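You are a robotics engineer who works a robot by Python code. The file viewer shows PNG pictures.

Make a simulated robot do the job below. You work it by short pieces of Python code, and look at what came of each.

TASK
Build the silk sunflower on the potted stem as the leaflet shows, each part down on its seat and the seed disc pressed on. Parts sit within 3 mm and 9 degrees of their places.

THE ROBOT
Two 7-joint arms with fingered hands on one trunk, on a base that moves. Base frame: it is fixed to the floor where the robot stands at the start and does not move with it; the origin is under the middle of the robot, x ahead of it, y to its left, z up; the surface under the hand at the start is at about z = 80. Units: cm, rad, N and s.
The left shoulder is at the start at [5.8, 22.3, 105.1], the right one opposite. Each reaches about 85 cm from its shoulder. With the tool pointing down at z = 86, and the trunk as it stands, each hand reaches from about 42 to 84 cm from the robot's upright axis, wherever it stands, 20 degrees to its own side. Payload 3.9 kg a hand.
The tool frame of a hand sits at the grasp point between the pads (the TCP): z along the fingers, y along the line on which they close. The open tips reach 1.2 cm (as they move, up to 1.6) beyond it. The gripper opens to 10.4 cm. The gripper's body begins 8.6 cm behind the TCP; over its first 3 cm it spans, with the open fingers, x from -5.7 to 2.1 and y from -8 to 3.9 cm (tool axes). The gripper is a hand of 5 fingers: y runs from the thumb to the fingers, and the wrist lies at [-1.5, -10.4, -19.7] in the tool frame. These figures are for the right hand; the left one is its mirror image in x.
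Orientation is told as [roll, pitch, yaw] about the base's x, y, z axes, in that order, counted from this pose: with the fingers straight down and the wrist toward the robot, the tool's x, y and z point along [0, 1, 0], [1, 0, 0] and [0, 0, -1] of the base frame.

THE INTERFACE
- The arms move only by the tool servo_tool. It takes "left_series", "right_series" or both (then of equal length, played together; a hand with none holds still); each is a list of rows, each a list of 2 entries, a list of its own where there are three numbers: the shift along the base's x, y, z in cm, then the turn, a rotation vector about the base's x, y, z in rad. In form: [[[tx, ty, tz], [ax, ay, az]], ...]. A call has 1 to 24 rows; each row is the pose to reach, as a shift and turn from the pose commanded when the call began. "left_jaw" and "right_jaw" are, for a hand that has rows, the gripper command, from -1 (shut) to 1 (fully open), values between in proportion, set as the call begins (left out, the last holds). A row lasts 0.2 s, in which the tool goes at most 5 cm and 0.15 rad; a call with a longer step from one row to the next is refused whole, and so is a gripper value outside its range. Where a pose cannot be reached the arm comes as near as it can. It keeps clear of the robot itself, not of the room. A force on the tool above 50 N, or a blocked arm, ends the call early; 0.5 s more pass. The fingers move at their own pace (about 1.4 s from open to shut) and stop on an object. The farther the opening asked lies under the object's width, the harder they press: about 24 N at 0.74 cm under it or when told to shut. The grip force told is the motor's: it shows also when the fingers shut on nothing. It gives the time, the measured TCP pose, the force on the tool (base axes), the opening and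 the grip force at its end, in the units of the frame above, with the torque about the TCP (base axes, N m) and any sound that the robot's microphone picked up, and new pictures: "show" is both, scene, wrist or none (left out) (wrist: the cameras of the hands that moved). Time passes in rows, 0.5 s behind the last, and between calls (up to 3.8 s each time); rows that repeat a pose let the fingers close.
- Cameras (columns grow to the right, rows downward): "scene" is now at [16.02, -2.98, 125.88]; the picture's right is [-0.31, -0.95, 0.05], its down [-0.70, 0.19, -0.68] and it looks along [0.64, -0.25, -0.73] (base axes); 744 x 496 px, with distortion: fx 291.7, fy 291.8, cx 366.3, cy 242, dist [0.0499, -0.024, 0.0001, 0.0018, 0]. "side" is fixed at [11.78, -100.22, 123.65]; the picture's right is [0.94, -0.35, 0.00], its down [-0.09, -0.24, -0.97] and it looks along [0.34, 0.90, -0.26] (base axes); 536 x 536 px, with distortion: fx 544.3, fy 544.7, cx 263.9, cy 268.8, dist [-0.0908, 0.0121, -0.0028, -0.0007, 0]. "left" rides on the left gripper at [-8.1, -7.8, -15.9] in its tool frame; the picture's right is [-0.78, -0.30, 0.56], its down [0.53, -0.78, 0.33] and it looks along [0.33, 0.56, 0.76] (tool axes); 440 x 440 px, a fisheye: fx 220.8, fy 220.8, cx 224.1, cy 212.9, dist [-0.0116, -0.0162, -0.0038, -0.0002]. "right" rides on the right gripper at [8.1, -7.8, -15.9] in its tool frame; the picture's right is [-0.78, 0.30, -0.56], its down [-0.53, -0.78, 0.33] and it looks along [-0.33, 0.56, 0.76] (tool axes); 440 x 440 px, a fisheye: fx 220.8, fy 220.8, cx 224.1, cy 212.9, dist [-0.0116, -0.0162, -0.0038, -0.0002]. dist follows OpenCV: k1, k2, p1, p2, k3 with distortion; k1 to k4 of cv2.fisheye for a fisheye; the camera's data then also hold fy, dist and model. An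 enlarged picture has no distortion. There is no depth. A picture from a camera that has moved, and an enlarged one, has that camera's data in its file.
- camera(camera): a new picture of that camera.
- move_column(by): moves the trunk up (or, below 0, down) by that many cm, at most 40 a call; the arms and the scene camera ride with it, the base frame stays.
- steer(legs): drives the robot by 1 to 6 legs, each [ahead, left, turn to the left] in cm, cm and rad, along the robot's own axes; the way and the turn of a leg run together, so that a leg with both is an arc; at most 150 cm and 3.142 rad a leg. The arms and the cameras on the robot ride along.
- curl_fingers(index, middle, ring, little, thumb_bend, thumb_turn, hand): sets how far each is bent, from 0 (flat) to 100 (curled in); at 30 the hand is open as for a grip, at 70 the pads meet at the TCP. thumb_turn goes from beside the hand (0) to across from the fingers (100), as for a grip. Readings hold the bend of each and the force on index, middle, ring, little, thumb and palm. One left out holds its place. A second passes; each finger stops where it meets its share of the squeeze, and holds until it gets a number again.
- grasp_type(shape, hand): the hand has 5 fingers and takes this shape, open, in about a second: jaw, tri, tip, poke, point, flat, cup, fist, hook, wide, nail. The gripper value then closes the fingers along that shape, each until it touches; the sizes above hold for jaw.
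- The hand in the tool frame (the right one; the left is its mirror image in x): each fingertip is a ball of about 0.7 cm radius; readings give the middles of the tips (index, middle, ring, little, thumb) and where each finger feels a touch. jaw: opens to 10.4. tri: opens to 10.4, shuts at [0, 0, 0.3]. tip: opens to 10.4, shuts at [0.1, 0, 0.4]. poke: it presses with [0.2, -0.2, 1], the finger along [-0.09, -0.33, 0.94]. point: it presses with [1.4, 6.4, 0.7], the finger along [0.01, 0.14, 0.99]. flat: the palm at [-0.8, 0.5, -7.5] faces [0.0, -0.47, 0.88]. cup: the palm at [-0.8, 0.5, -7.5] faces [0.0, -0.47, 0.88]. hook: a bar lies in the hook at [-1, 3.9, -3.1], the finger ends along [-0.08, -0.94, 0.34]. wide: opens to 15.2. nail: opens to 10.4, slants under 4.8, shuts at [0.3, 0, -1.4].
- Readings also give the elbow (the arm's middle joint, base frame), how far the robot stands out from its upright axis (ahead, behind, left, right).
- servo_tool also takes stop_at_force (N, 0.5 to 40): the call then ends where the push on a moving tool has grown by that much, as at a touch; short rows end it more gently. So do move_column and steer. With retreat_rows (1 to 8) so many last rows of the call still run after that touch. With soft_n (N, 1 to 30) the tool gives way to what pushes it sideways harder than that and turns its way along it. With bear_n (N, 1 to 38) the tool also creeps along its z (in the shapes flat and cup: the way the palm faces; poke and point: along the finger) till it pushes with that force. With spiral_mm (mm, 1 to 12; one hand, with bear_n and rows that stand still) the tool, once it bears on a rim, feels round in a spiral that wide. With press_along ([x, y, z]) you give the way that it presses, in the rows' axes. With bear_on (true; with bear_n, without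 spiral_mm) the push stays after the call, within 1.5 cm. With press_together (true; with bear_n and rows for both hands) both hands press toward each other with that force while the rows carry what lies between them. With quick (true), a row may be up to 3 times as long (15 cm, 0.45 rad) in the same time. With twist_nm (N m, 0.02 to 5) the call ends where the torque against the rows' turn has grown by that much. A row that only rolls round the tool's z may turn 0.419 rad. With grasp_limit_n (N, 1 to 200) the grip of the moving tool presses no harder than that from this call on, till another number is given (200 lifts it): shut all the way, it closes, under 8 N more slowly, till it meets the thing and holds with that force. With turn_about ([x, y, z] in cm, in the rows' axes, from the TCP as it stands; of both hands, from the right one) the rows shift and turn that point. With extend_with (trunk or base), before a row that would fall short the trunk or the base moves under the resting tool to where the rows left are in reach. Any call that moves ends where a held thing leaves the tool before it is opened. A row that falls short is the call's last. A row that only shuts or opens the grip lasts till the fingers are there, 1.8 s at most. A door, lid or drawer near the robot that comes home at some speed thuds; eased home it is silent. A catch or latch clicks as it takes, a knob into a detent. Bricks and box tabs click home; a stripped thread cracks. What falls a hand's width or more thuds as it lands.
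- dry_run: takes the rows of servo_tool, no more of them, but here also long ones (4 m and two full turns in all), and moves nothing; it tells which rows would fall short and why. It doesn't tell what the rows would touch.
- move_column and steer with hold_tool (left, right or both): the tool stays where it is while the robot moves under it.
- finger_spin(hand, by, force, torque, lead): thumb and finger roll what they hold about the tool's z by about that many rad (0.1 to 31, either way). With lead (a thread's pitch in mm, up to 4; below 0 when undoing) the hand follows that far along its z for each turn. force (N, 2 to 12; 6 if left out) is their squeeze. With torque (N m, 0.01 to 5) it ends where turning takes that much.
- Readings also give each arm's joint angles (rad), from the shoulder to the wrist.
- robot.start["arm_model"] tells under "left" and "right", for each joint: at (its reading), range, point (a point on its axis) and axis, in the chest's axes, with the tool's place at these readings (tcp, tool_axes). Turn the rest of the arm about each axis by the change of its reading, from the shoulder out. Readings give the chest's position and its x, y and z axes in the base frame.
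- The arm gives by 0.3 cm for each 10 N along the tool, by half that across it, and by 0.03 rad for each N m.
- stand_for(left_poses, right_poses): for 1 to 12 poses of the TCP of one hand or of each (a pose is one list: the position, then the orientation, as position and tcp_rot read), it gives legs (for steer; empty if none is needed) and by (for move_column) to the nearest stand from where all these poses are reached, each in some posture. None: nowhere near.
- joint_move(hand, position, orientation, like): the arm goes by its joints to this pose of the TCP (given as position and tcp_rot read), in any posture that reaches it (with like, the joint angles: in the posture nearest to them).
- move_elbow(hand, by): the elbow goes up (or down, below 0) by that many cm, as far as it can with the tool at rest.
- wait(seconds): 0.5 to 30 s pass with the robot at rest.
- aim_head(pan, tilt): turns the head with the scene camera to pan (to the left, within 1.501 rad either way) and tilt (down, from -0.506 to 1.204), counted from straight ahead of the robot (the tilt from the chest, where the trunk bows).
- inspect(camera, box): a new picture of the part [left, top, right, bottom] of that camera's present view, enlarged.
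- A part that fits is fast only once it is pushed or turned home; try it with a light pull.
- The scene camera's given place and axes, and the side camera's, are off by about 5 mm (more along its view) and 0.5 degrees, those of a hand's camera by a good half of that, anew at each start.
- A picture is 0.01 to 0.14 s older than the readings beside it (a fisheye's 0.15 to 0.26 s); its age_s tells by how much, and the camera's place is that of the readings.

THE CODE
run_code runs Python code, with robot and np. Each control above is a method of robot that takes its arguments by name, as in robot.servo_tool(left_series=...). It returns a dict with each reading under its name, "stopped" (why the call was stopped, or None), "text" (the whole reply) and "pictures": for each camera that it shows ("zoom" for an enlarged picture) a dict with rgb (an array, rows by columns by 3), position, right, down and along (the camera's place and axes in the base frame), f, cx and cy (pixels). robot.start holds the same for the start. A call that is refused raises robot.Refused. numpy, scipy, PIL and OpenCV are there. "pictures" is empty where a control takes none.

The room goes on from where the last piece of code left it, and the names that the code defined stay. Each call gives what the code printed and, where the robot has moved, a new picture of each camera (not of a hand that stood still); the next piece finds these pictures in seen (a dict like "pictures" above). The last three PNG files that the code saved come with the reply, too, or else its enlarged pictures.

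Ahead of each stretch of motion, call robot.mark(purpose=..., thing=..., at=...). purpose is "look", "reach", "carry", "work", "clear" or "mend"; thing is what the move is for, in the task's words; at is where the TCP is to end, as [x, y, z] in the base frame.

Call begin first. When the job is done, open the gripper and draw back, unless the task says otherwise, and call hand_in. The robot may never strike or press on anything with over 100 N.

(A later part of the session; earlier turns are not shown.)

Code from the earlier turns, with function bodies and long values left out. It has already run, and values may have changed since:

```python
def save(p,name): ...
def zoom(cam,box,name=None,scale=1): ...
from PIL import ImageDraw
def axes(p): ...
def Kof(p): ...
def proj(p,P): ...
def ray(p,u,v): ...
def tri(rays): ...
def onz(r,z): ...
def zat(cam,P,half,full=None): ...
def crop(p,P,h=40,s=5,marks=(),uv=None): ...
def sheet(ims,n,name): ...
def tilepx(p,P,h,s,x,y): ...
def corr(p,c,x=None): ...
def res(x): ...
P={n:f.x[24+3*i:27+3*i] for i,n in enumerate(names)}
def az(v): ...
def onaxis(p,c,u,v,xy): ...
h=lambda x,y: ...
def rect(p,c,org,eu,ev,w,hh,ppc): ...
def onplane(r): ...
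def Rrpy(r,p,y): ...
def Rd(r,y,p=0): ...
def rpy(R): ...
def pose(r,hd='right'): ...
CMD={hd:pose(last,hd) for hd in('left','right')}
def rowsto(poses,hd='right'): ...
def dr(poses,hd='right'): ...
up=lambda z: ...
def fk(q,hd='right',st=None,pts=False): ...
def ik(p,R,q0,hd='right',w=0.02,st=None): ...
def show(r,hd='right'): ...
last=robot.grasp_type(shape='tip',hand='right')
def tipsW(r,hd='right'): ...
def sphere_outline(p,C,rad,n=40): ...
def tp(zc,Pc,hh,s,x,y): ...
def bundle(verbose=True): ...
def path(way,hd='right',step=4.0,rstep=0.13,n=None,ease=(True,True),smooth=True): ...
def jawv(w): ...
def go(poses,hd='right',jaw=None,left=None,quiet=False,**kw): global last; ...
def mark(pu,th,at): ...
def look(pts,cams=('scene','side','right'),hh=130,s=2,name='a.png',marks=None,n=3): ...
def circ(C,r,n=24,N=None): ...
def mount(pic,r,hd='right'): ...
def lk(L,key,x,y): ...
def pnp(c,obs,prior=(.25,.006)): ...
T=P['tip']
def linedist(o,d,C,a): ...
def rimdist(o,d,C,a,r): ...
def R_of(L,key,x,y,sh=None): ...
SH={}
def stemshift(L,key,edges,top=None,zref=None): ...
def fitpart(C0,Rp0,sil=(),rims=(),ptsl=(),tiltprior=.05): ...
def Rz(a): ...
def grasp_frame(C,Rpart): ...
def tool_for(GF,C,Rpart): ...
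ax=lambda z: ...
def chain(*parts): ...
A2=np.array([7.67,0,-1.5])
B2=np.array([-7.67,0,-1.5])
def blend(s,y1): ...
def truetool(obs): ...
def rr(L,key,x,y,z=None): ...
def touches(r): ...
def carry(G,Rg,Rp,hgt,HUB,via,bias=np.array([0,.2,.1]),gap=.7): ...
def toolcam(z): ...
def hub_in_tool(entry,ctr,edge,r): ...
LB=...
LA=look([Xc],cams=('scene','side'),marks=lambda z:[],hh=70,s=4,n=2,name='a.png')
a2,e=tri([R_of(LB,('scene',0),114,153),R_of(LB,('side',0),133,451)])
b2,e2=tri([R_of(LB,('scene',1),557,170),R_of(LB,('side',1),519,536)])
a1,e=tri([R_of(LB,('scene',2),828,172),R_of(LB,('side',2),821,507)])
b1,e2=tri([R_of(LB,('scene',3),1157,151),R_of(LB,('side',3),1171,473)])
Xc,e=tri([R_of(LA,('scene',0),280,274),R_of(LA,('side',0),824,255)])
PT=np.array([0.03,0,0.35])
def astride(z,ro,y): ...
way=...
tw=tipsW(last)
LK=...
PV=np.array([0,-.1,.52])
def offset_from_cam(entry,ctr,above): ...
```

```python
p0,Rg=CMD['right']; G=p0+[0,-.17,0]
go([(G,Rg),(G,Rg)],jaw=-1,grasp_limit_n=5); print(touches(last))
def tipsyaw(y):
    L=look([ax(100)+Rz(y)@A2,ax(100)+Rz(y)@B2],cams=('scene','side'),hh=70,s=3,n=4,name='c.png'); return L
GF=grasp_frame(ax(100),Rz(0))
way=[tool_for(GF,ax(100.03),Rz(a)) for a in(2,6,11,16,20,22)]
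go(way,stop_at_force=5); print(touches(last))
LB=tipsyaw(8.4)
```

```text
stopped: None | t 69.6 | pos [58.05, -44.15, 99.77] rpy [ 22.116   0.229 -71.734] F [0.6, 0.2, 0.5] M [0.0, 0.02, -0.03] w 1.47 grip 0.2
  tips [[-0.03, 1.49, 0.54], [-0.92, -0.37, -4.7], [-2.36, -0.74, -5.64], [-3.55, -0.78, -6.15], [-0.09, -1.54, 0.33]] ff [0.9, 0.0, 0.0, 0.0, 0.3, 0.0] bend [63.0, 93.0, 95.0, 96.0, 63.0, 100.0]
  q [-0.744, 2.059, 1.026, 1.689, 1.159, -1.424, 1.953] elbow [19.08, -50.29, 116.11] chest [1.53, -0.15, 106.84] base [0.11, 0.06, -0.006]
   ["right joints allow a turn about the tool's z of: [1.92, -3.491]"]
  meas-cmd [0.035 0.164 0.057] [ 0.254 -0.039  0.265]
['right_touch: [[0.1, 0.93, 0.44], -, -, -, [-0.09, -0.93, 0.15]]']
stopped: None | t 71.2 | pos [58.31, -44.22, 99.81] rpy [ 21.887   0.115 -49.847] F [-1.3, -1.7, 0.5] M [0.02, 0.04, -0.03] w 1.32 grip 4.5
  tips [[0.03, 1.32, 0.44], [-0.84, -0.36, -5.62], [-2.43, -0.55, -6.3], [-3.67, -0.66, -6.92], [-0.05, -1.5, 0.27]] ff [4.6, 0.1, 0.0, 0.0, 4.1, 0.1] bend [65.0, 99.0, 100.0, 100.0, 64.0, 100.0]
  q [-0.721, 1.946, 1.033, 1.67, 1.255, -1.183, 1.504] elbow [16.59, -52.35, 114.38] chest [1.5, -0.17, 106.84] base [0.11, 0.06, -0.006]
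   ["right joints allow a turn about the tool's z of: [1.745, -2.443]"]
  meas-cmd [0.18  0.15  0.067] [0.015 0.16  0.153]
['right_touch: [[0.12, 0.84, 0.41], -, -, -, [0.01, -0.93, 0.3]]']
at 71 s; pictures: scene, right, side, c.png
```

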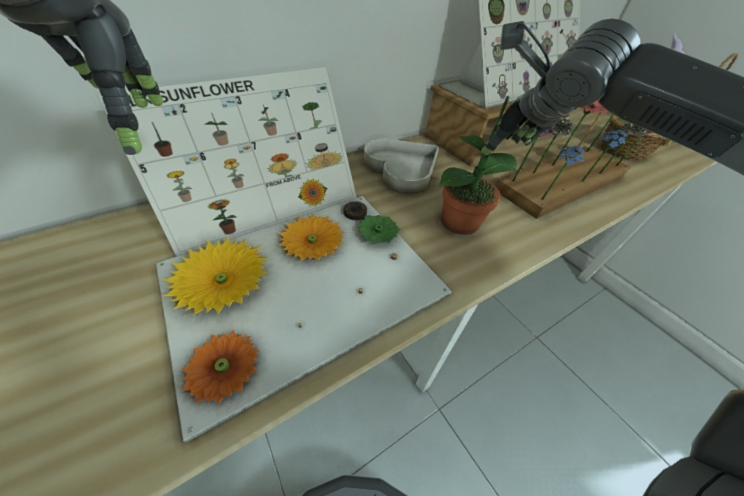

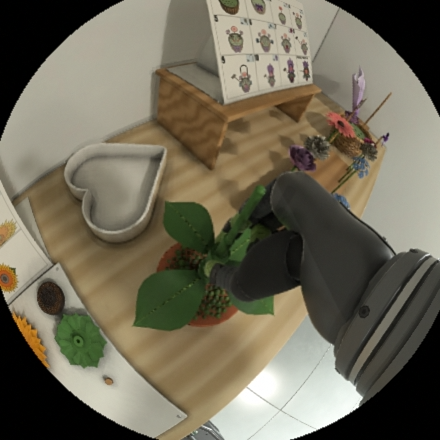

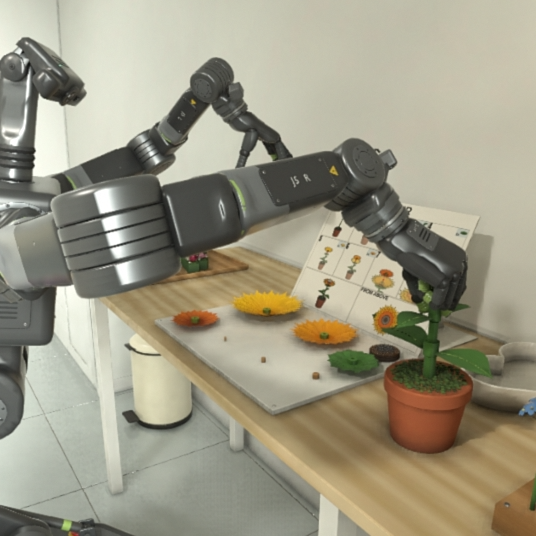

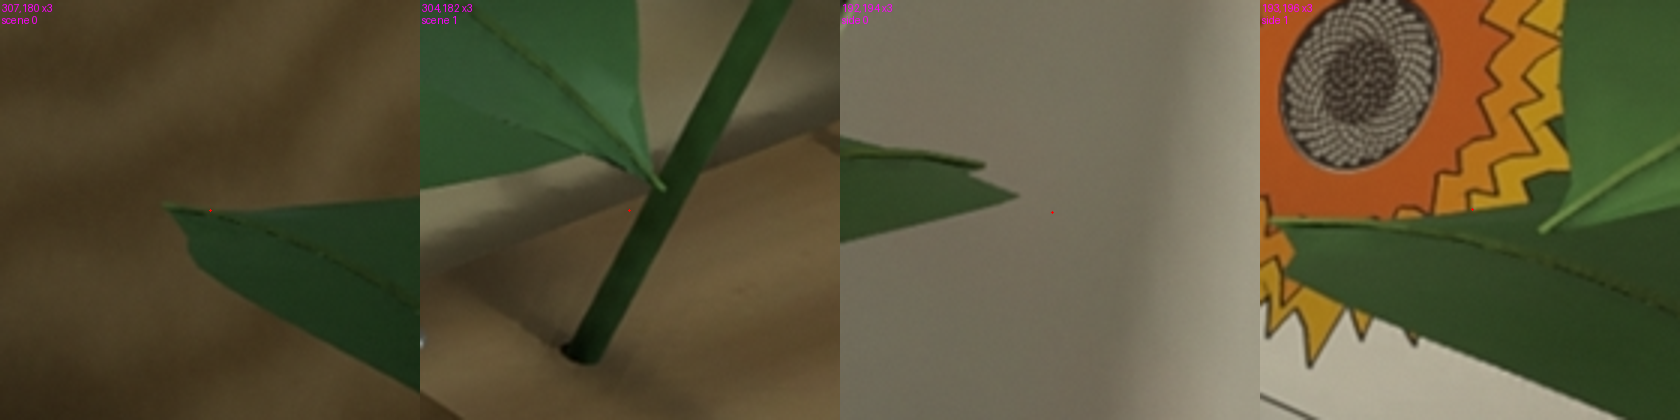

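```python
a2,e=tri([R_of(LB,('scene',0),163,205),R_of(LB,('side',0),985,166)]); b2,e2=tri([R_of(LB,('scene',1),665,191),R_of(LB,('side',1),1539,233)]); y2=az(a2-b2); print(a2,b2,y2)
d=8.0-y2
way=[(lambda q:(q[0]+[-.04,-.06,0],q[1]))(tool_for(GF,ax(100.0),Rz(22+d*s))) for s in(.6,1)]
go(way)
p0,Rc=CMD['right']; ex=Rc[:,0]*[1,1,0]; ex/=np.linalg.norm(ex)
wayA=chain([(p0,Rc),(p0-.1*ex+up(1),Rc),(p0-.4*ex+up(3.5),Rc)],lambda:path([(p0-.6*ex+up(8),Rd(21,-49)),(p0-.4*ex+up(12.7),Rd(17,-41))],step=4.6,ease=(False,True)))
mark('clear','small leaf pair',wayA[-1][0]); go(wayA,jaw=jawv(3.0))
LB=tipsyaw(8.4)
```

```text
[ 65.751 -42.194  98.67 ] [ 50.807 -45.74   98.516] 13.350207575108016
stopped: None | t 71.9 | pos [58.08, -44.19, 99.7] rpy [ 22.288  -0.115 -55.233] F [-0.1, -0.1, -0.3] M [0.02, 0.01, -0.01] w 1.32 grip 5.0
  tips [[0.03, 1.32, 0.44], [-0.84, -0.36, -5.62], [-2.43, -0.55, -6.3], [-3.67, -0.66, -6.92], [-0.05, -1.5, 0.27]] ff [4.4, 0.0, 0.0, 0.1, 4.0, 0.0] bend [65.0, 99.0, 100.0, 100.0, 64.0, 100.0]
  q [-0.716, 1.963, 1.021, 1.693, 1.211, -1.234, 1.63] elbow [16.58, -51.81, 114.95] chest [1.53, -0.14, 106.84] base [0.11, 0.06, -0.006]
   ["right joints allow a turn about the tool's z of: [1.92, -2.793]"]
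  meas-cmd [ 0.02   0.23  -0.013] [ 0.07  -0.302  0.117]
stopped: None | t 74.7 | pos [57.85, -44.37, 112.38] rpy [ 17.131   0.229 -40.966] F [-0.5, -0.3, -0.3] M [0.01, 0.0, 0.02] w 2.91 grip 0.1
  tips [[0.01, 2.23, 0.43], [-0.9, -0.4, -4.68], [-2.5, -0.7, -5.61], [-3.6, -0.92, -6.2], [0.06, -2.28, 0.28]] ff [0.0, 0.1, 0.0, 0.0, 0.0, 0.1] bend [58.0, 93.0, 95.0, 96.0, 58.0, 100.0]
  q [-0.581, 2.096, 1.138, 1.388, 1.499, -1.377, 1.093] elbow [17.72, -49.83, 119.09] chest [1.52, -0.22, 106.86] base [0.11, 0.06, -0.006]
   ["right joints allow a turn about the tool's z of: [1.222, -1.745]"]
  meas-cmd [ 0.119  0.278 -0.033] [0.25  0.087 0.033]
at 75 s; pictures: scene, right, side, c.png
```

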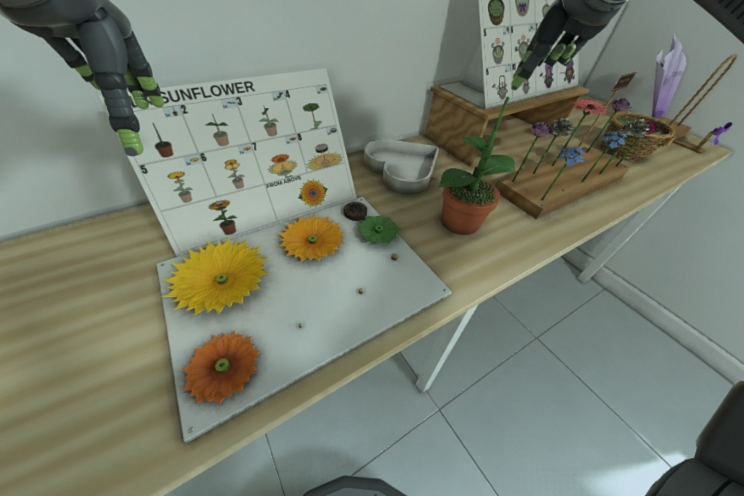

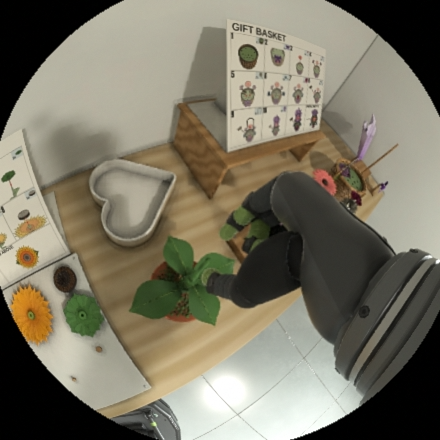

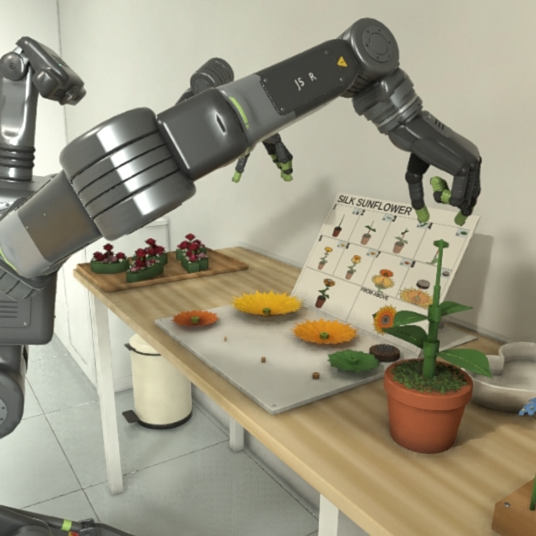

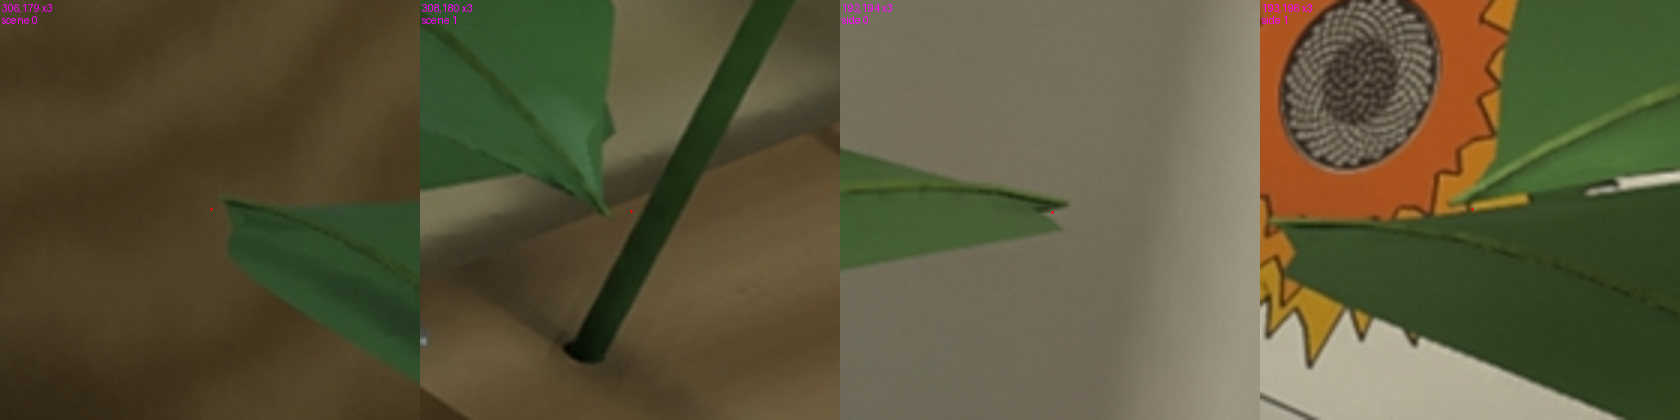

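```python
a2,e=tri([R_of(LB,('scene',0),224,200),R_of(LB,('side',0),1070,205)]); b2,e2=tri([R_of(LB,('scene',1),611,215),R_of(LB,('side',1),1447,204)]); print('L2',az(a2-b2))
z=zat('scene',Xc,70,corr(robot.camera(camera='scene')['pictures']['scene'],'scene'))
im=rect(z,'scene',np.array([*Xc[:2],83.0]),np.array([0,-1.,0]),np.array([-1.,0,0]),12,12,60); d=ImageDraw.Draw(im); d.line([0,360,720,360],fill=(0,0,255)); d.line([360,0,360,720],fill=(0,0,255)); im.save('a.png')
mark('mend','calyx',Xc+up(.3))
last=robot.grasp_type(shape='tri',hand='right'); show(last)
```

```text
L2 6.845788255395818
stopped: None | t 75.6 | pos [57.85, -44.38, 112.37] rpy [ 17.131   0.229 -40.966] F [-0.2, -0.2, -0.9] M [0.01, -0.01, -0.01] w 9.41 grip 0.1
  tips [[0.67, 5.37, 0.33], [-0.92, 5.19, 0.4], [-2.5, -0.7, -5.61], [-3.6, -0.92, -6.2], [-0.03, -5.89, 0.26]] ff [0.1, 0.0, 0.0, 0.1, 0.0, 0.1] bend [32.0, 35.0, 95.0, 96.0, 35.0, 98.0]
  q [-0.581, 2.094, 1.138, 1.389, 1.497, -1.377, 1.096] elbow [18.09, -49.72, 118.97] chest [1.51, -0.23, 106.86] base [0.11, 0.06, -0.006]
at 76 s; pictures: scene, right, side, a.png
```

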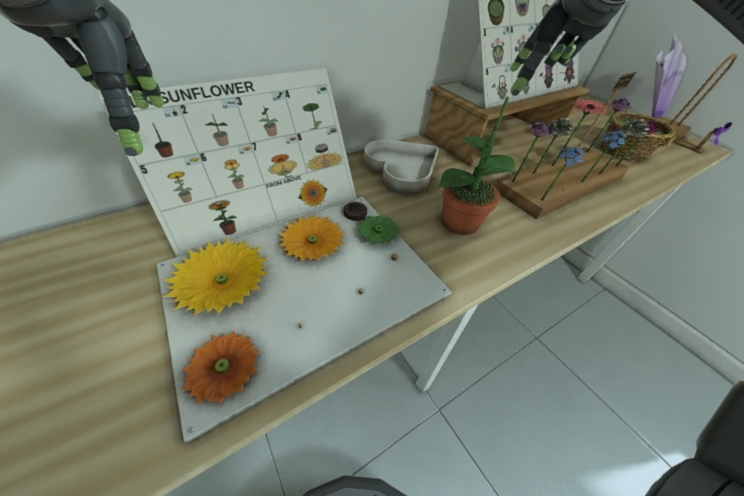

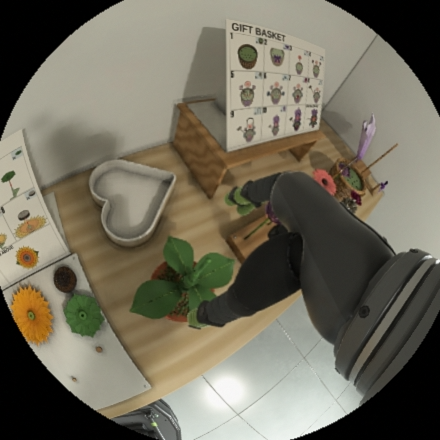

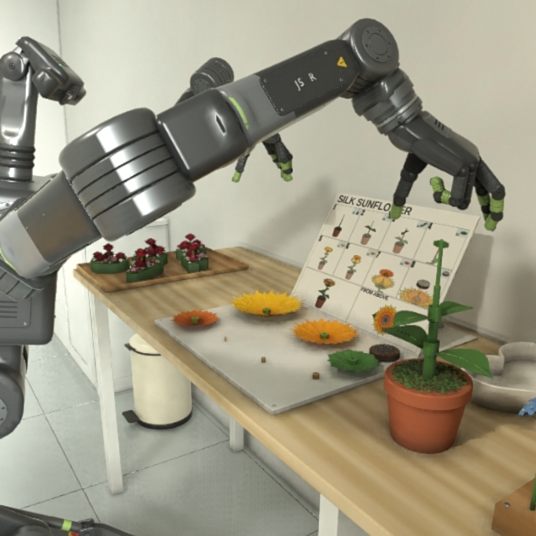

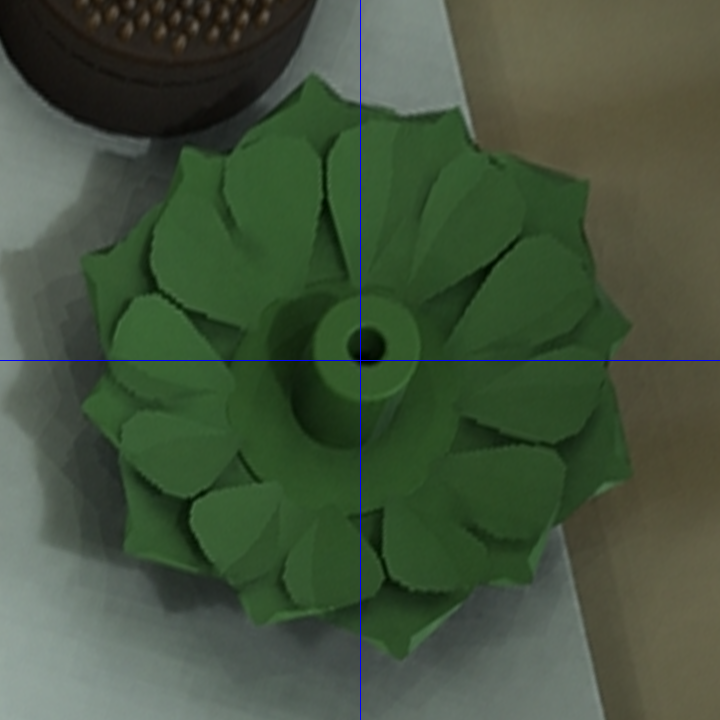

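```python
Rg=Rd(0,8); G=Xc+up(.45)-[0,.15,0]
way=path([(np.array([57.9,-36,112.2]),Rd(13,-30)),(np.array([58.2,-26,105]),Rd(6,-10)),(G+[0,-.3,10],Rd(1,4)),(G+up(2.2),Rg)],step=4.4)
t=robot.dry_run(right_series=rowsto(way+[(G,Rg),(G+up(20),Rg),(T+up(3.2),Rd(0,-22)),(T+up(-4),Rd(0,-22))]))['text']; print(len(way),t)
if t.startswith('every'):
    go(way,jaw=jawv(2.4))
    tw=tipsW(last); print(tw[[0,1,4]])
    pts=['amb','yel','s4','s3']; P['cal2']=Xc; pts=['cal2']+pts
    LK2=look([P[k] for k in pts],cams=('right',),hh=100,s=2,n=5,name='a.png')
    LK=look([Xc+up(1)],marks=lambda z:[],hh=165,s=2,n=3,name='b.png')
```

```text
11 every row is in reach
right fingertips at the last pose, as now bent (base frame): [[64.0, -45.2, 104.9], [63.4, -46.9, 104.8], [56.7, -46.0, 110.8], [56.1, -46.9, 111.4], [52.7, -41.7, 105.1]]
stopped: None | t 80.8 | pos [58.75, -22.39, 85.84] rpy [0.057 0.344 7.792] F [0.0, -0.5, -0.3] M [0.0, 0.03, 0.01] w 2.25 grip 0.0
  tips [[0.88, 1.91, 0.45], [-0.9, 1.92, 0.38], [-2.49, -0.76, -5.46], [-3.63, -0.84, -6.21], [-0.02, -1.94, 0.37]] ff [0.0, 0.1, 0.0, 0.1, 0.0, 0.0] bend [61.0, 61.0, 95.0, 96.0, 62.0, 100.0]
  q [-1.018, 2.332, 0.967, 1.752, 1.246, -0.791, 0.988] elbow [27.34, -44.96, 115.54] chest [1.46, -0.04, 107.38] base [0.11, 0.06, -0.006]
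   ["right joints allow a turn about the tool's z of: [0.873, -1.571]"]
  meas-cmd [ 0.045  0.361 -0.041] [ 0.01   0.348 -0.208]
[[ 60.52  -21.259  85.379]
 [ 60.772 -23.021  85.448]
 [ 56.828 -22.673  85.482]]
at 81 s; pictures: scene, right, side, a.png, b.png
```

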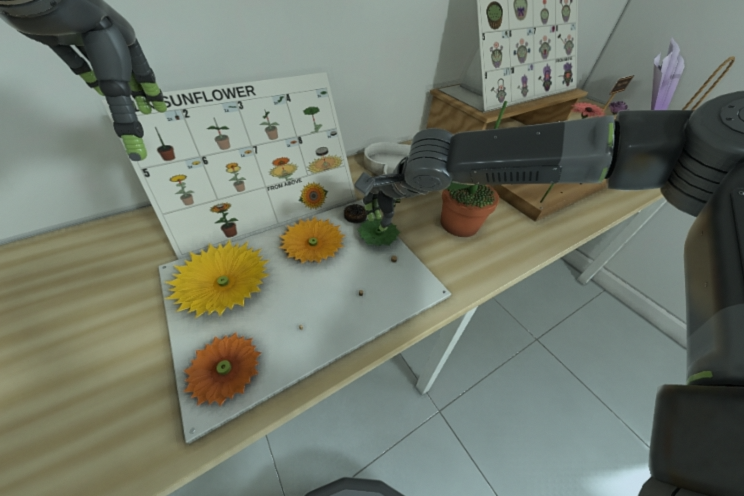

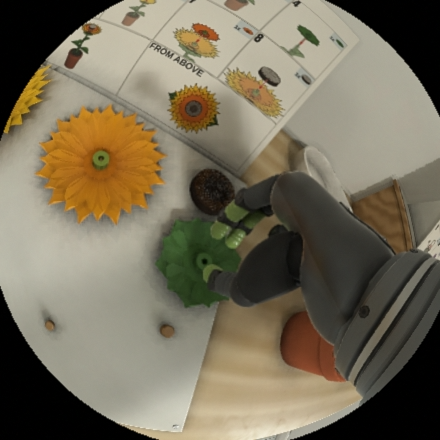

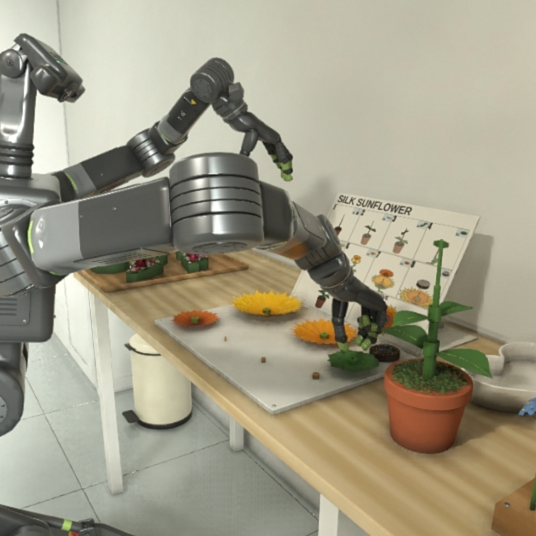

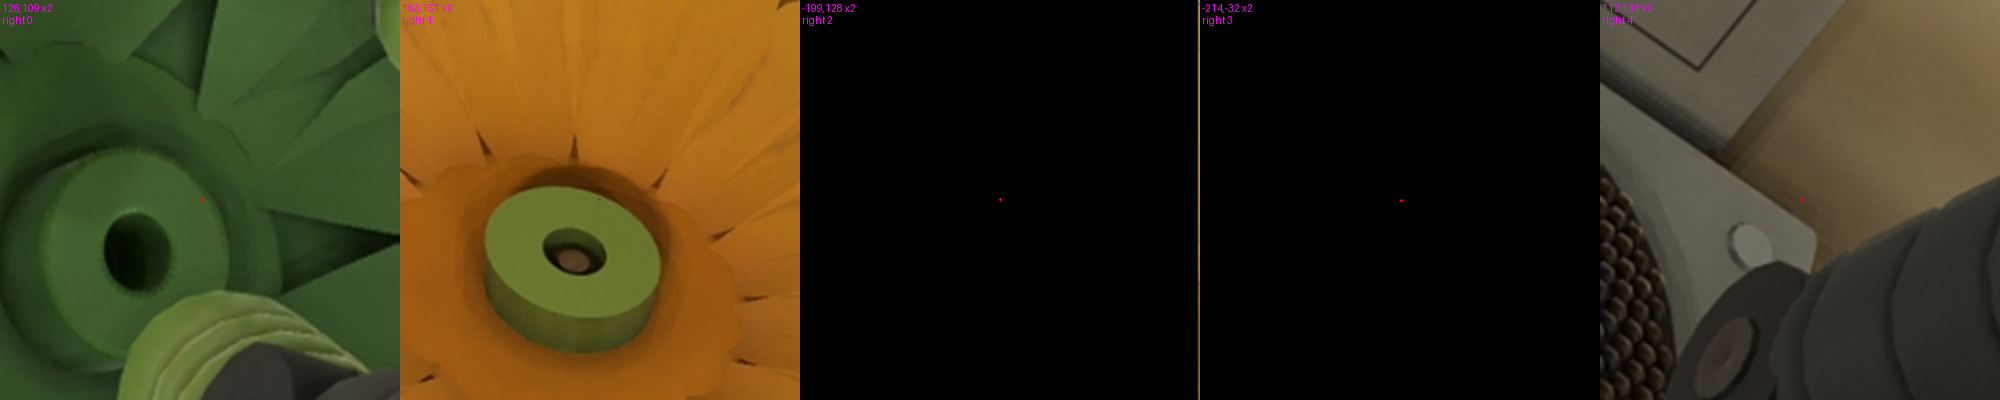

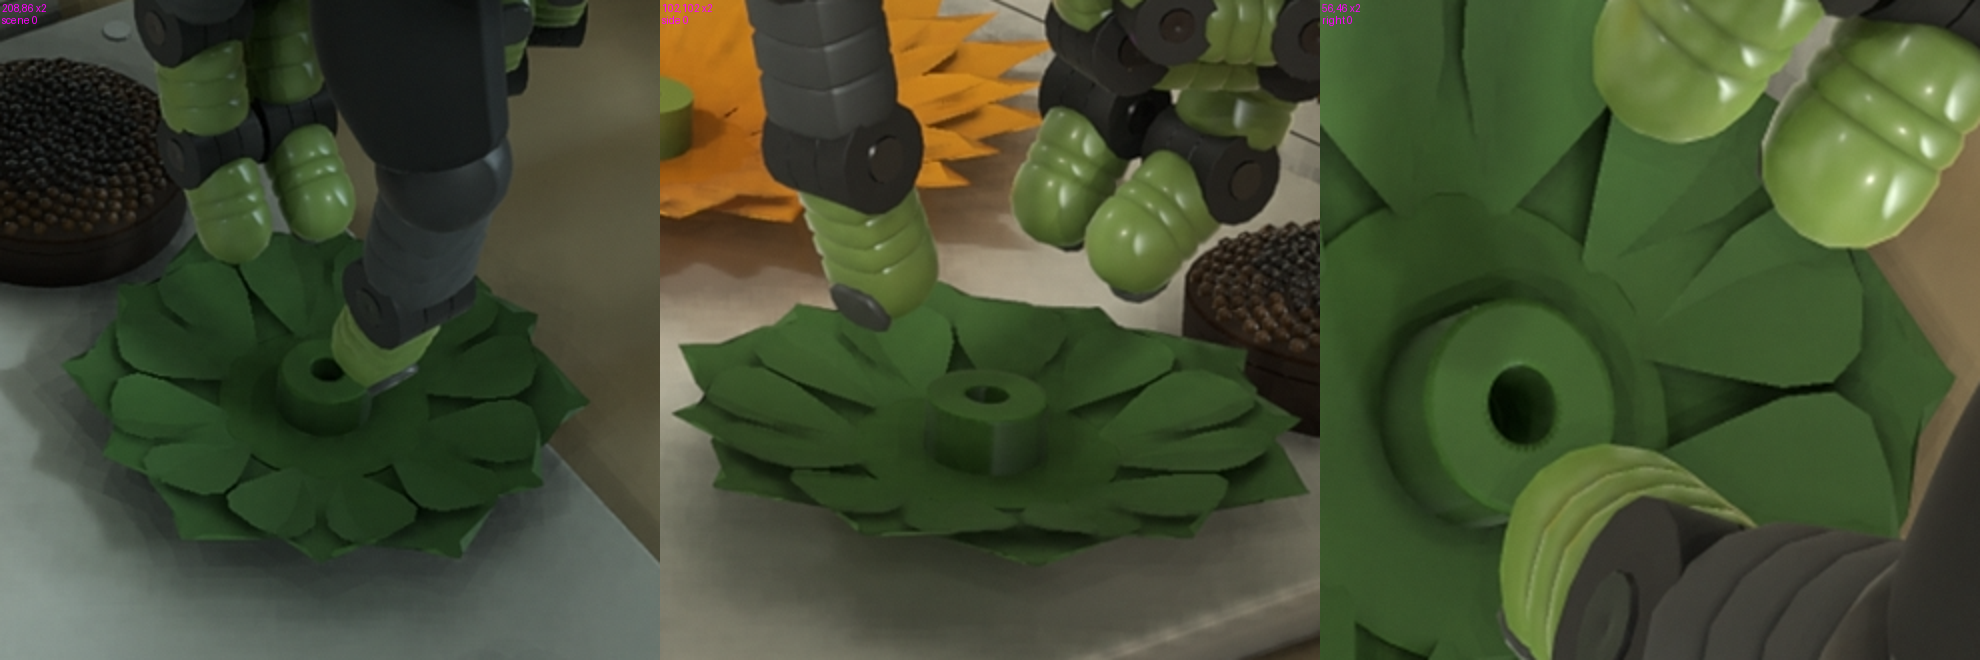

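```python
px={0:(138,250),1:(574,251),4:(1751,244)}
pt,Rt,camf=truetool([(P[pts[j]],lk(LK2,('right',j),*px[j])) for j in px])
zr=camf(LK['right',0][0]); F3=[]
for nm,a,b,c in(('index',(234,228),(1055,203),(1680,60)),('middle',(317,205),(1133,245),(1845,165)),('thumb',(378,345),(887,270),(1600,540))):
    X,e=tri([rr(LK,('scene',0),*a),rr(LK,('side',0),b[0]-660,b[1]),rr(LK,('right',0),c[0]-1320,c[1],zr)]); F3.append(X); print(nm,X,e,Rt.T@(X-pt))
mid=((F3[0]+F3[1])/2+F3[2])/2; print(mid,Rt.T@(mid-pt),'need',Xc-(mid+.15*Rt[:,1]))
print('hub now',tri([rr(LK,('scene',0),326,369),rr(LK,('side',0),986-660,394)]))
```

```text
true-cmd [0.276 0.284 0.455] [ 0.316  0.286 -0.277] res [0.013 0.017 0.015]
index [ 60.581 -21.329  85.552] [0.1, 0.121, 0.208] [0.909 1.742 0.782]
middle [ 60.86  -23.058  85.514] [0.117, 0.092, 0.202] [-0.843  1.787  0.809]
thumb [ 56.976 -22.708  85.519] [0.105, 0.109, 0.197] [ 0.026 -2.015  0.826]
[ 58.848 -22.451  85.526] [ 0.03  -0.125  0.811] need [-0.292 -0.171 -2.294]
hub now (array([ 58.704, -22.584,  83.23 ]), [0.013, 0.013])
at 81 s; pictures: none, as the robot has not moved
```

```python
F3=[]
for nm,a,b in(('index',(234,228),(1055,203)),('middle',(317,205),(1133,245)),('thumb',(378,345),(887,270))):
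    X,e=tri([rr(LK,('scene',0),*a),rr(LK,('side',0),b[0]-660,b[1])]); F3.append(X); print(nm,X,e)
mid=((F3[0]+F3[1])/2+F3[2])/2; need=Xc-(mid+.15*Rg[:,1]); print(mid,need)
p0,Rg=CMD['right']; dG=need+up(-.32); G=p0+dG; print(dG)
go([(p0+dG*[.8,.8,.3],Rg),(p0+dG*[1,1,.62],Rg),(G+up(.5),Rg),(G+up(.25),Rg),(G+up(.1),Rg),(G,Rg)],jaw=jawv(1.95),stop_at_force=3); print(touches(last))
LK=look([Xc],marks=lambda z:[],hh=110,s=3,n=3,name='b.png')
```

```text
index [ 60.519 -21.254  85.487] [0.019, 0.019]
middle [ 60.802 -22.991  85.447] [0.008, 0.008]
thumb [ 56.848 -22.702  85.514] [0.009, 0.009]
[ 58.754 -22.413  85.491] [-0.198 -0.21  -2.26 ]
[-0.198 -0.21  -2.58 ]
stopped: stopped in row 6 (right hand): the force on the tool changed by as much as was asked; the commanded pose now lies on the row's line, as far along as the tool got | t 82.9 | pos [58.59, -22.68, 83.56] rpy [0.057 0.229 7.792] F [0.7, -0.7, 0.0] M [0.02, 0.02, 0.03] w 1.94 grip 5.8
  tips [[0.83, 1.61, 0.28], [-0.94, 1.47, 0.31], [-2.38, -0.71, -6.02], [-3.54, -0.8, -6.64], [-0.01, -1.32, 0.2]] ff [0.6, 0.5, 0.1, 0.0, 1.0, 0.1] bend [65.0, 65.0, 98.0, 99.0, 63.0, 100.0]
  q [-1.049, 2.344, 0.915, 1.747, 1.182, -0.731, 1.049] elbow [27.56, -44.77, 115.09] chest [1.25, -0.13, 107.83] base [0.11, 0.06, -0.006]
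   ["right joints allow a turn about the tool's z of: [0.873, -0.349]", "stopped in row 6 (right hand): the force on the tool changed by as much as was asked; the commanded pose now lies on the row's line, as far along as the tool got"]
  meas-cmd [0. 0. 0.] [0. 0. 0.]
['right_touch: [[0.6, 0.87, 0.34], [-0.61, 0.89, 0.33], -, -, [0.0, -0.58, 0.36]]']
at 83 s; pictures: scene, right, side, b.png
```

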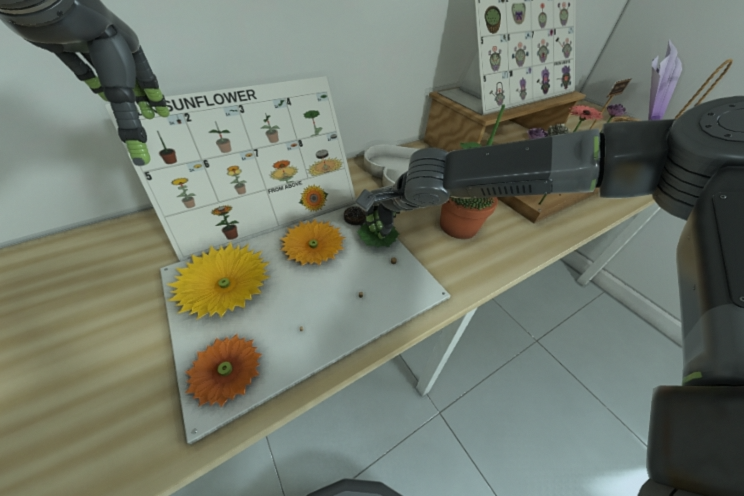

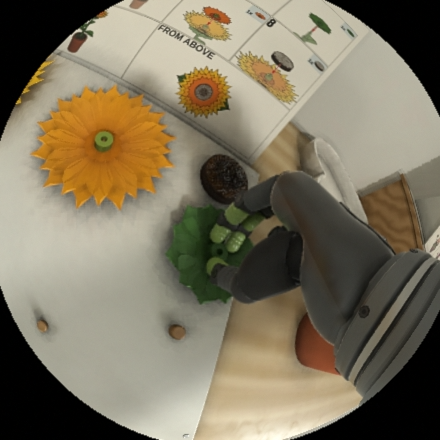

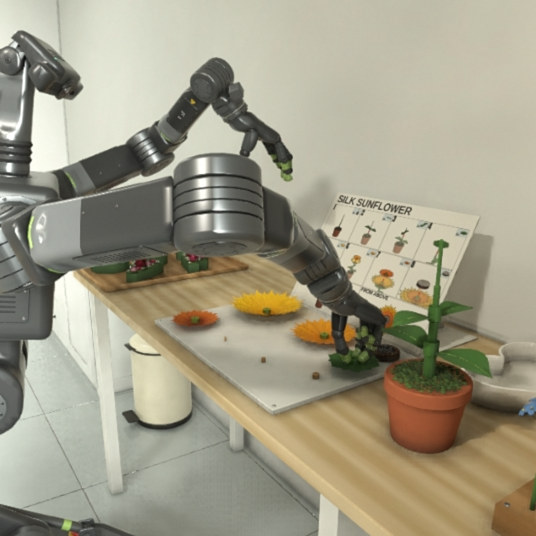

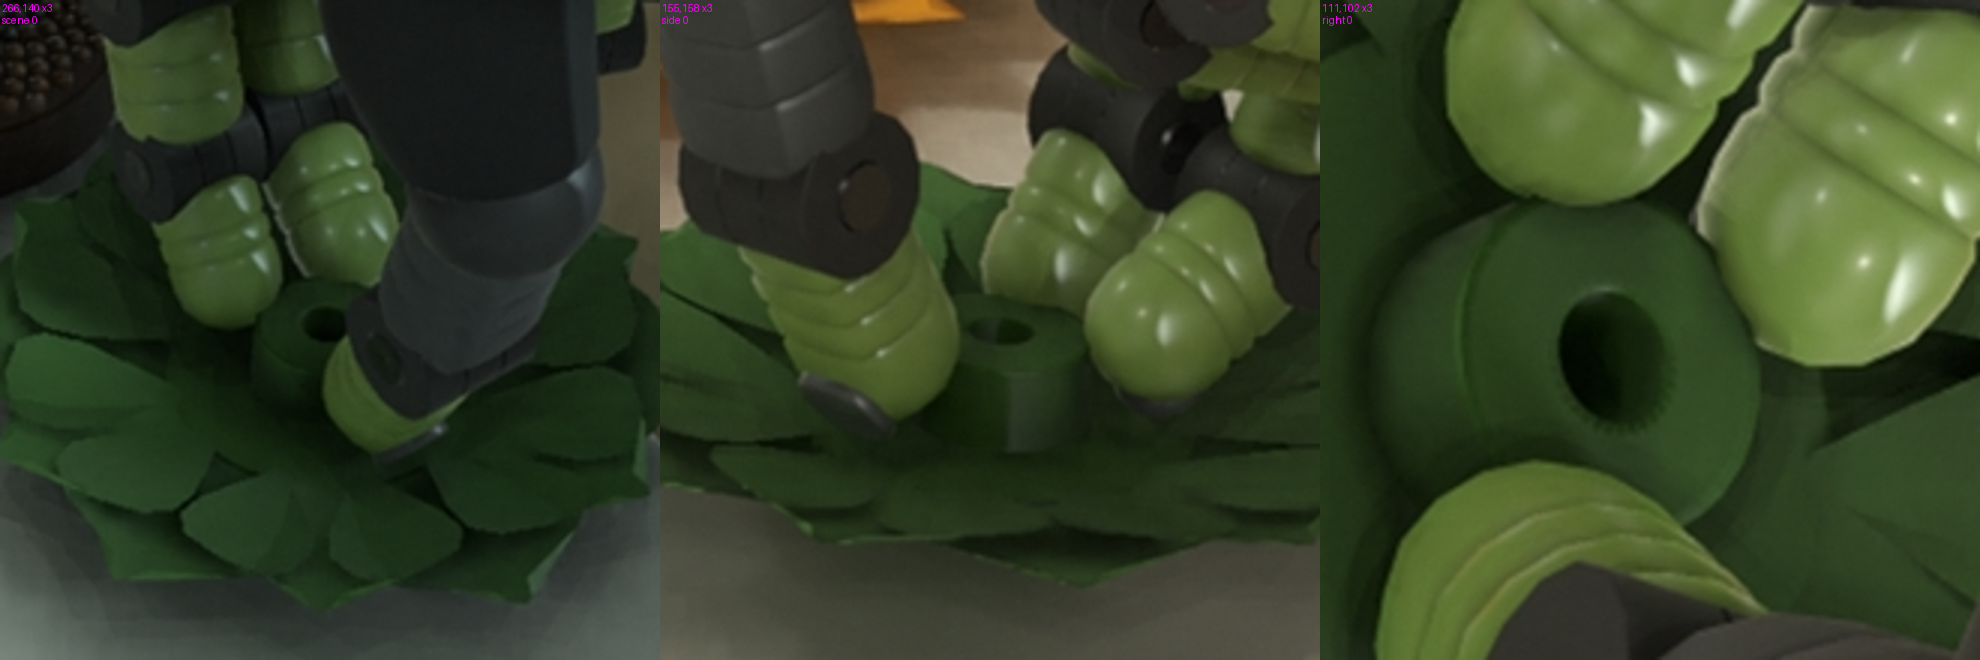

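```python
p0,Rg=CMD['right']
go([(p0+up(-.12),Rg),(p0+up(-.27),Rg)]); print(touches(last))
G=CMD['right'][0]
LK=look([Xc],marks=lambda z:[],hh=110,s=3,n=3,name='b.png')
```

```text
stopped: None | t 83.8 | pos [58.69, -22.62, 83.39] rpy [0.115 0.172 7.85 ] F [-0.7, 0.1, 4.9] M [-0.01, 0.03, 0.01] w 1.75 grip 0.3
  tips [[0.84, 1.4, 0.32], [-0.88, 1.31, 0.32], [-2.55, -0.68, -5.74], [-3.61, -0.77, -6.42], [-0.02, -1.49, 0.17]] ff [1.3, 0.8, 0.0, 0.0, 3.5, 0.1] bend [66.0, 65.0, 97.0, 98.0, 64.0, 100.0]
  q [-1.052, 2.36, 0.892, 1.737, 1.178, -0.709, 1.063] elbow [28.22, -44.49, 115.3] chest [1.03, 0.0, 108.04] base [0.11, 0.06, -0.006]
   ["right joints allow a turn about the tool's z of: [0.873, -0.175]"]
  meas-cmd [0.1  0.06 0.1 ] [ 0.065 -0.049  0.057]
['right_touch: [[1.18, 1.29, 0.99], [-1.31, 1.4, 1.12], -, -, [0.18, -1.56, 0.97]]']
at 84 s; pictures: scene, side, b.png
```

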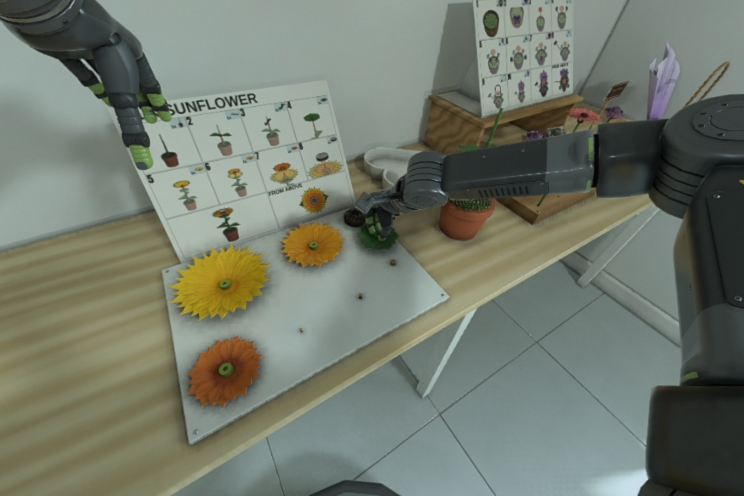

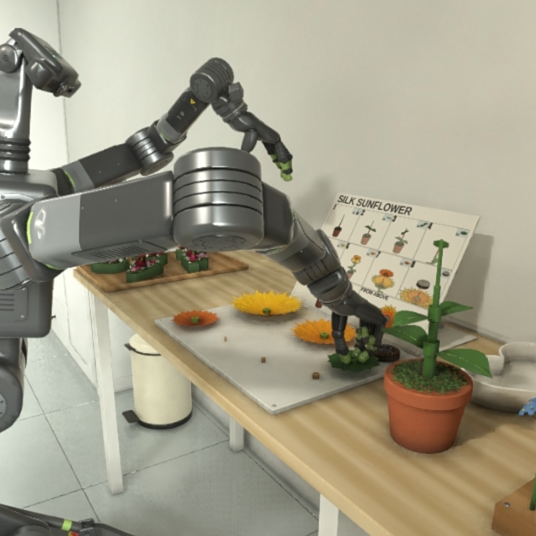

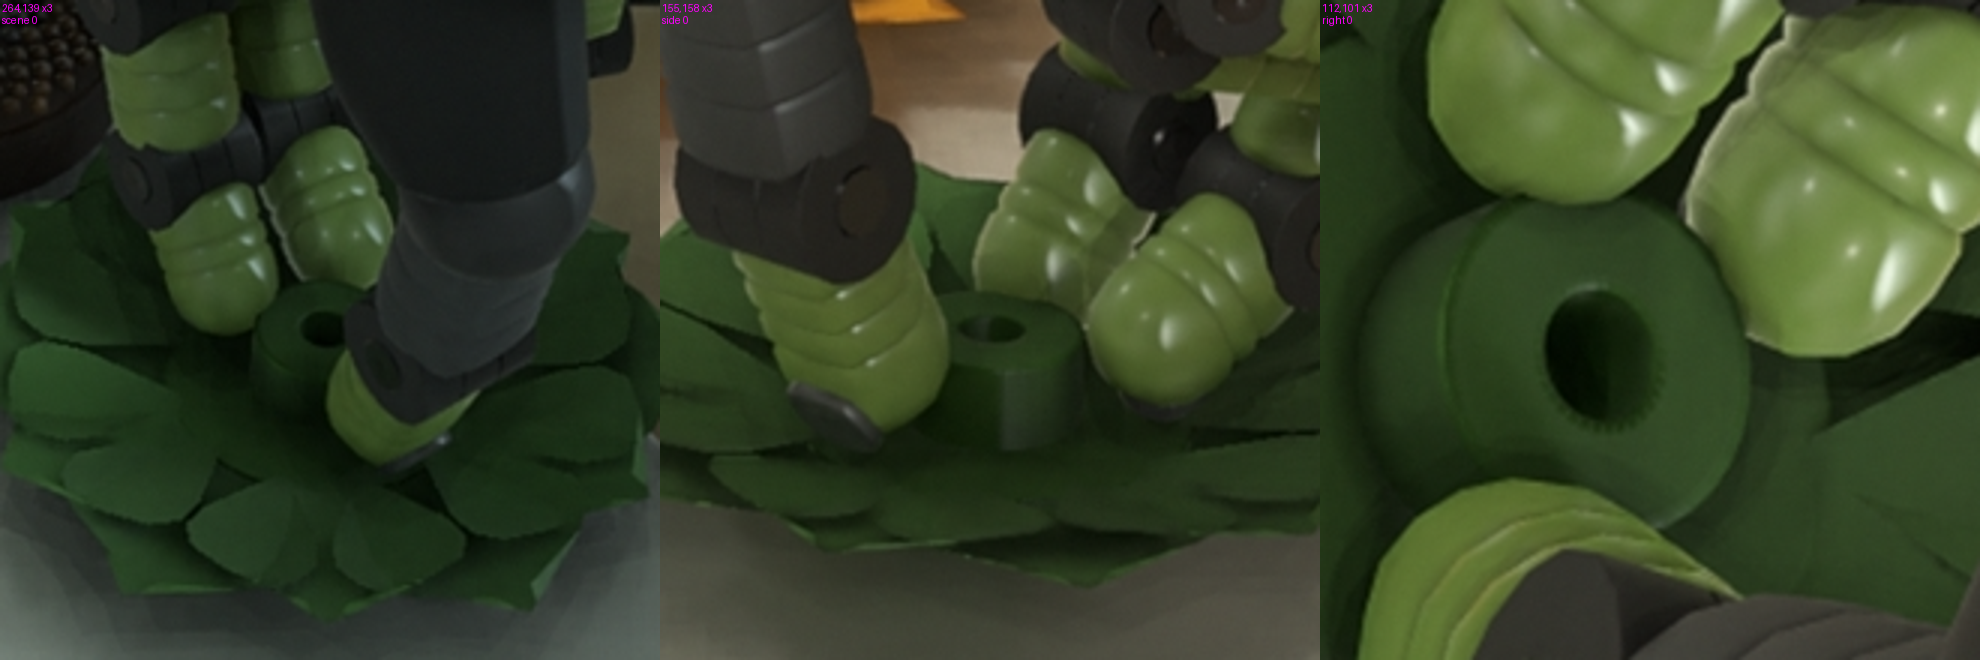

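```python
go([(G,Rg)],jaw=-1,grasp_limit_n=5); print(touches(last))
go([(G+up(.35),Rg),(G+up(.8),Rg)]); print(touches(last))
K1=look([Xc+up(.6)],cams=('side','right'),marks=lambda z:[],hh=110,s=3,n=2,name='a.png')
last=robot.wait(seconds=2.5); show(last); print(touches(last))
K2=look([Xc+up(.6)],cams=('side','right'),marks=lambda z:[],hh=110,s=3,n=2,name='b.png')
```

```text
stopped: None | t 84.6 | pos [58.67, -22.61, 83.36] rpy [0.115 0.286 7.85 ] F [-1.3, -0.9, 4.1] M [-0.01, 0.08, -0.01] w 1.55 grip 5.4
  tips [[0.82, 1.33, 0.4], [-0.87, 1.36, 0.26], [-2.47, -0.67, -6.15], [-3.66, -0.6, -6.65], [0.04, -1.28, 0.22]] ff [1.7, 1.0, 0.1, 0.0, 5.4, 0.1] bend [65.0, 66.0, 99.0, 100.0, 64.0, 100.0]
  q [-1.052, 2.36, 0.892, 1.737, 1.178, -0.709, 1.061] elbow [28.22, -44.49, 115.3] chest [1.03, 0.0, 108.04] base [0.11, 0.06, -0.006]
   ["right joints allow a turn about the tool's z of: [0.873, -0.175]"]
  meas-cmd [0.08 0.07 0.07] [0.049 0.065 0.057]
['right_mean force: [-0.78, -0.53, 3.89]', 'right_touch: [[0.72, 0.93, 0.46], [-0.57, 0.77, 0.27], -, -, [0.04, -1.01, 0.68]]']
stopped: None | t 86.0 | pos [58.53, -22.85, 84.03] rpy [0.115 0.286 7.85 ] F [0.5, -0.1, -0.3] M [0.03, 0.03, -0.02] w 1.45 grip 5.2
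  tips [[0.86, 1.28, 0.38], [-0.87, 1.36, 0.26], [-2.54, -0.59, -6.36], [-3.72, -0.74, -6.92], [0.04, -1.28, 0.22]] ff [1.5, 1.1, 0.0, 0.0, 2.4, 0.1] bend [65.0, 66.0, 100.0, 100.0, 65.0, 100.0]
  q [-1.037, 2.353, 0.89, 1.74, 1.197, -0.716, 1.045] elbow [27.55, -44.41, 116.19] chest [1.05, -0.12, 108.11] base [0.11, 0.06, -0.006]
   ["right joints allow a turn about the tool's z of: [0.873, -0.349]"]
  meas-cmd [-0.06 -0.17 -0.06] [0.049 0.065 0.057]
['right_touch: [[0.68, 0.79, 0.43], [-0.62, 0.89, 0.33], -, -, [-0.01, -0.71, 0.47]]']
stopped: None | t 88.5 | pos [58.54, -22.85, 84.03] rpy [0.115 0.286 7.85 ] F [0.8, 0.5, 0.6] M [0.01, 0.0, 0.0] w 1.31 grip 4.9
  tips [[0.82, 1.27, 0.38], [-0.96, 1.32, 0.41], [-2.54, -0.59, -6.36], [-3.72, -0.74, -6.92], [-0.04, -1.31, 0.34]] ff [1.6, 1.4, 0.0, 0.1, 2.5, 0.1] bend [66.0, 65.0, 100.0, 100.0, 65.0, 100.0]
  q [-1.035, 2.353, 0.89, 1.74, 1.197, -0.716, 1.045] elbow [27.55, -44.41, 116.19] chest [1.05, -0.12, 108.11] base [0.11, 0.06, -0.006]
['right_mean force: [-0.12, -0.08, 0.0]', 'right_touch: [[0.63, 0.74, 0.4], [-0.57, 0.85, 0.38], -, -, [0.02, -0.64, 0.59]]']
at 89 s; pictures: scene, right, side, a.png, b.png
```

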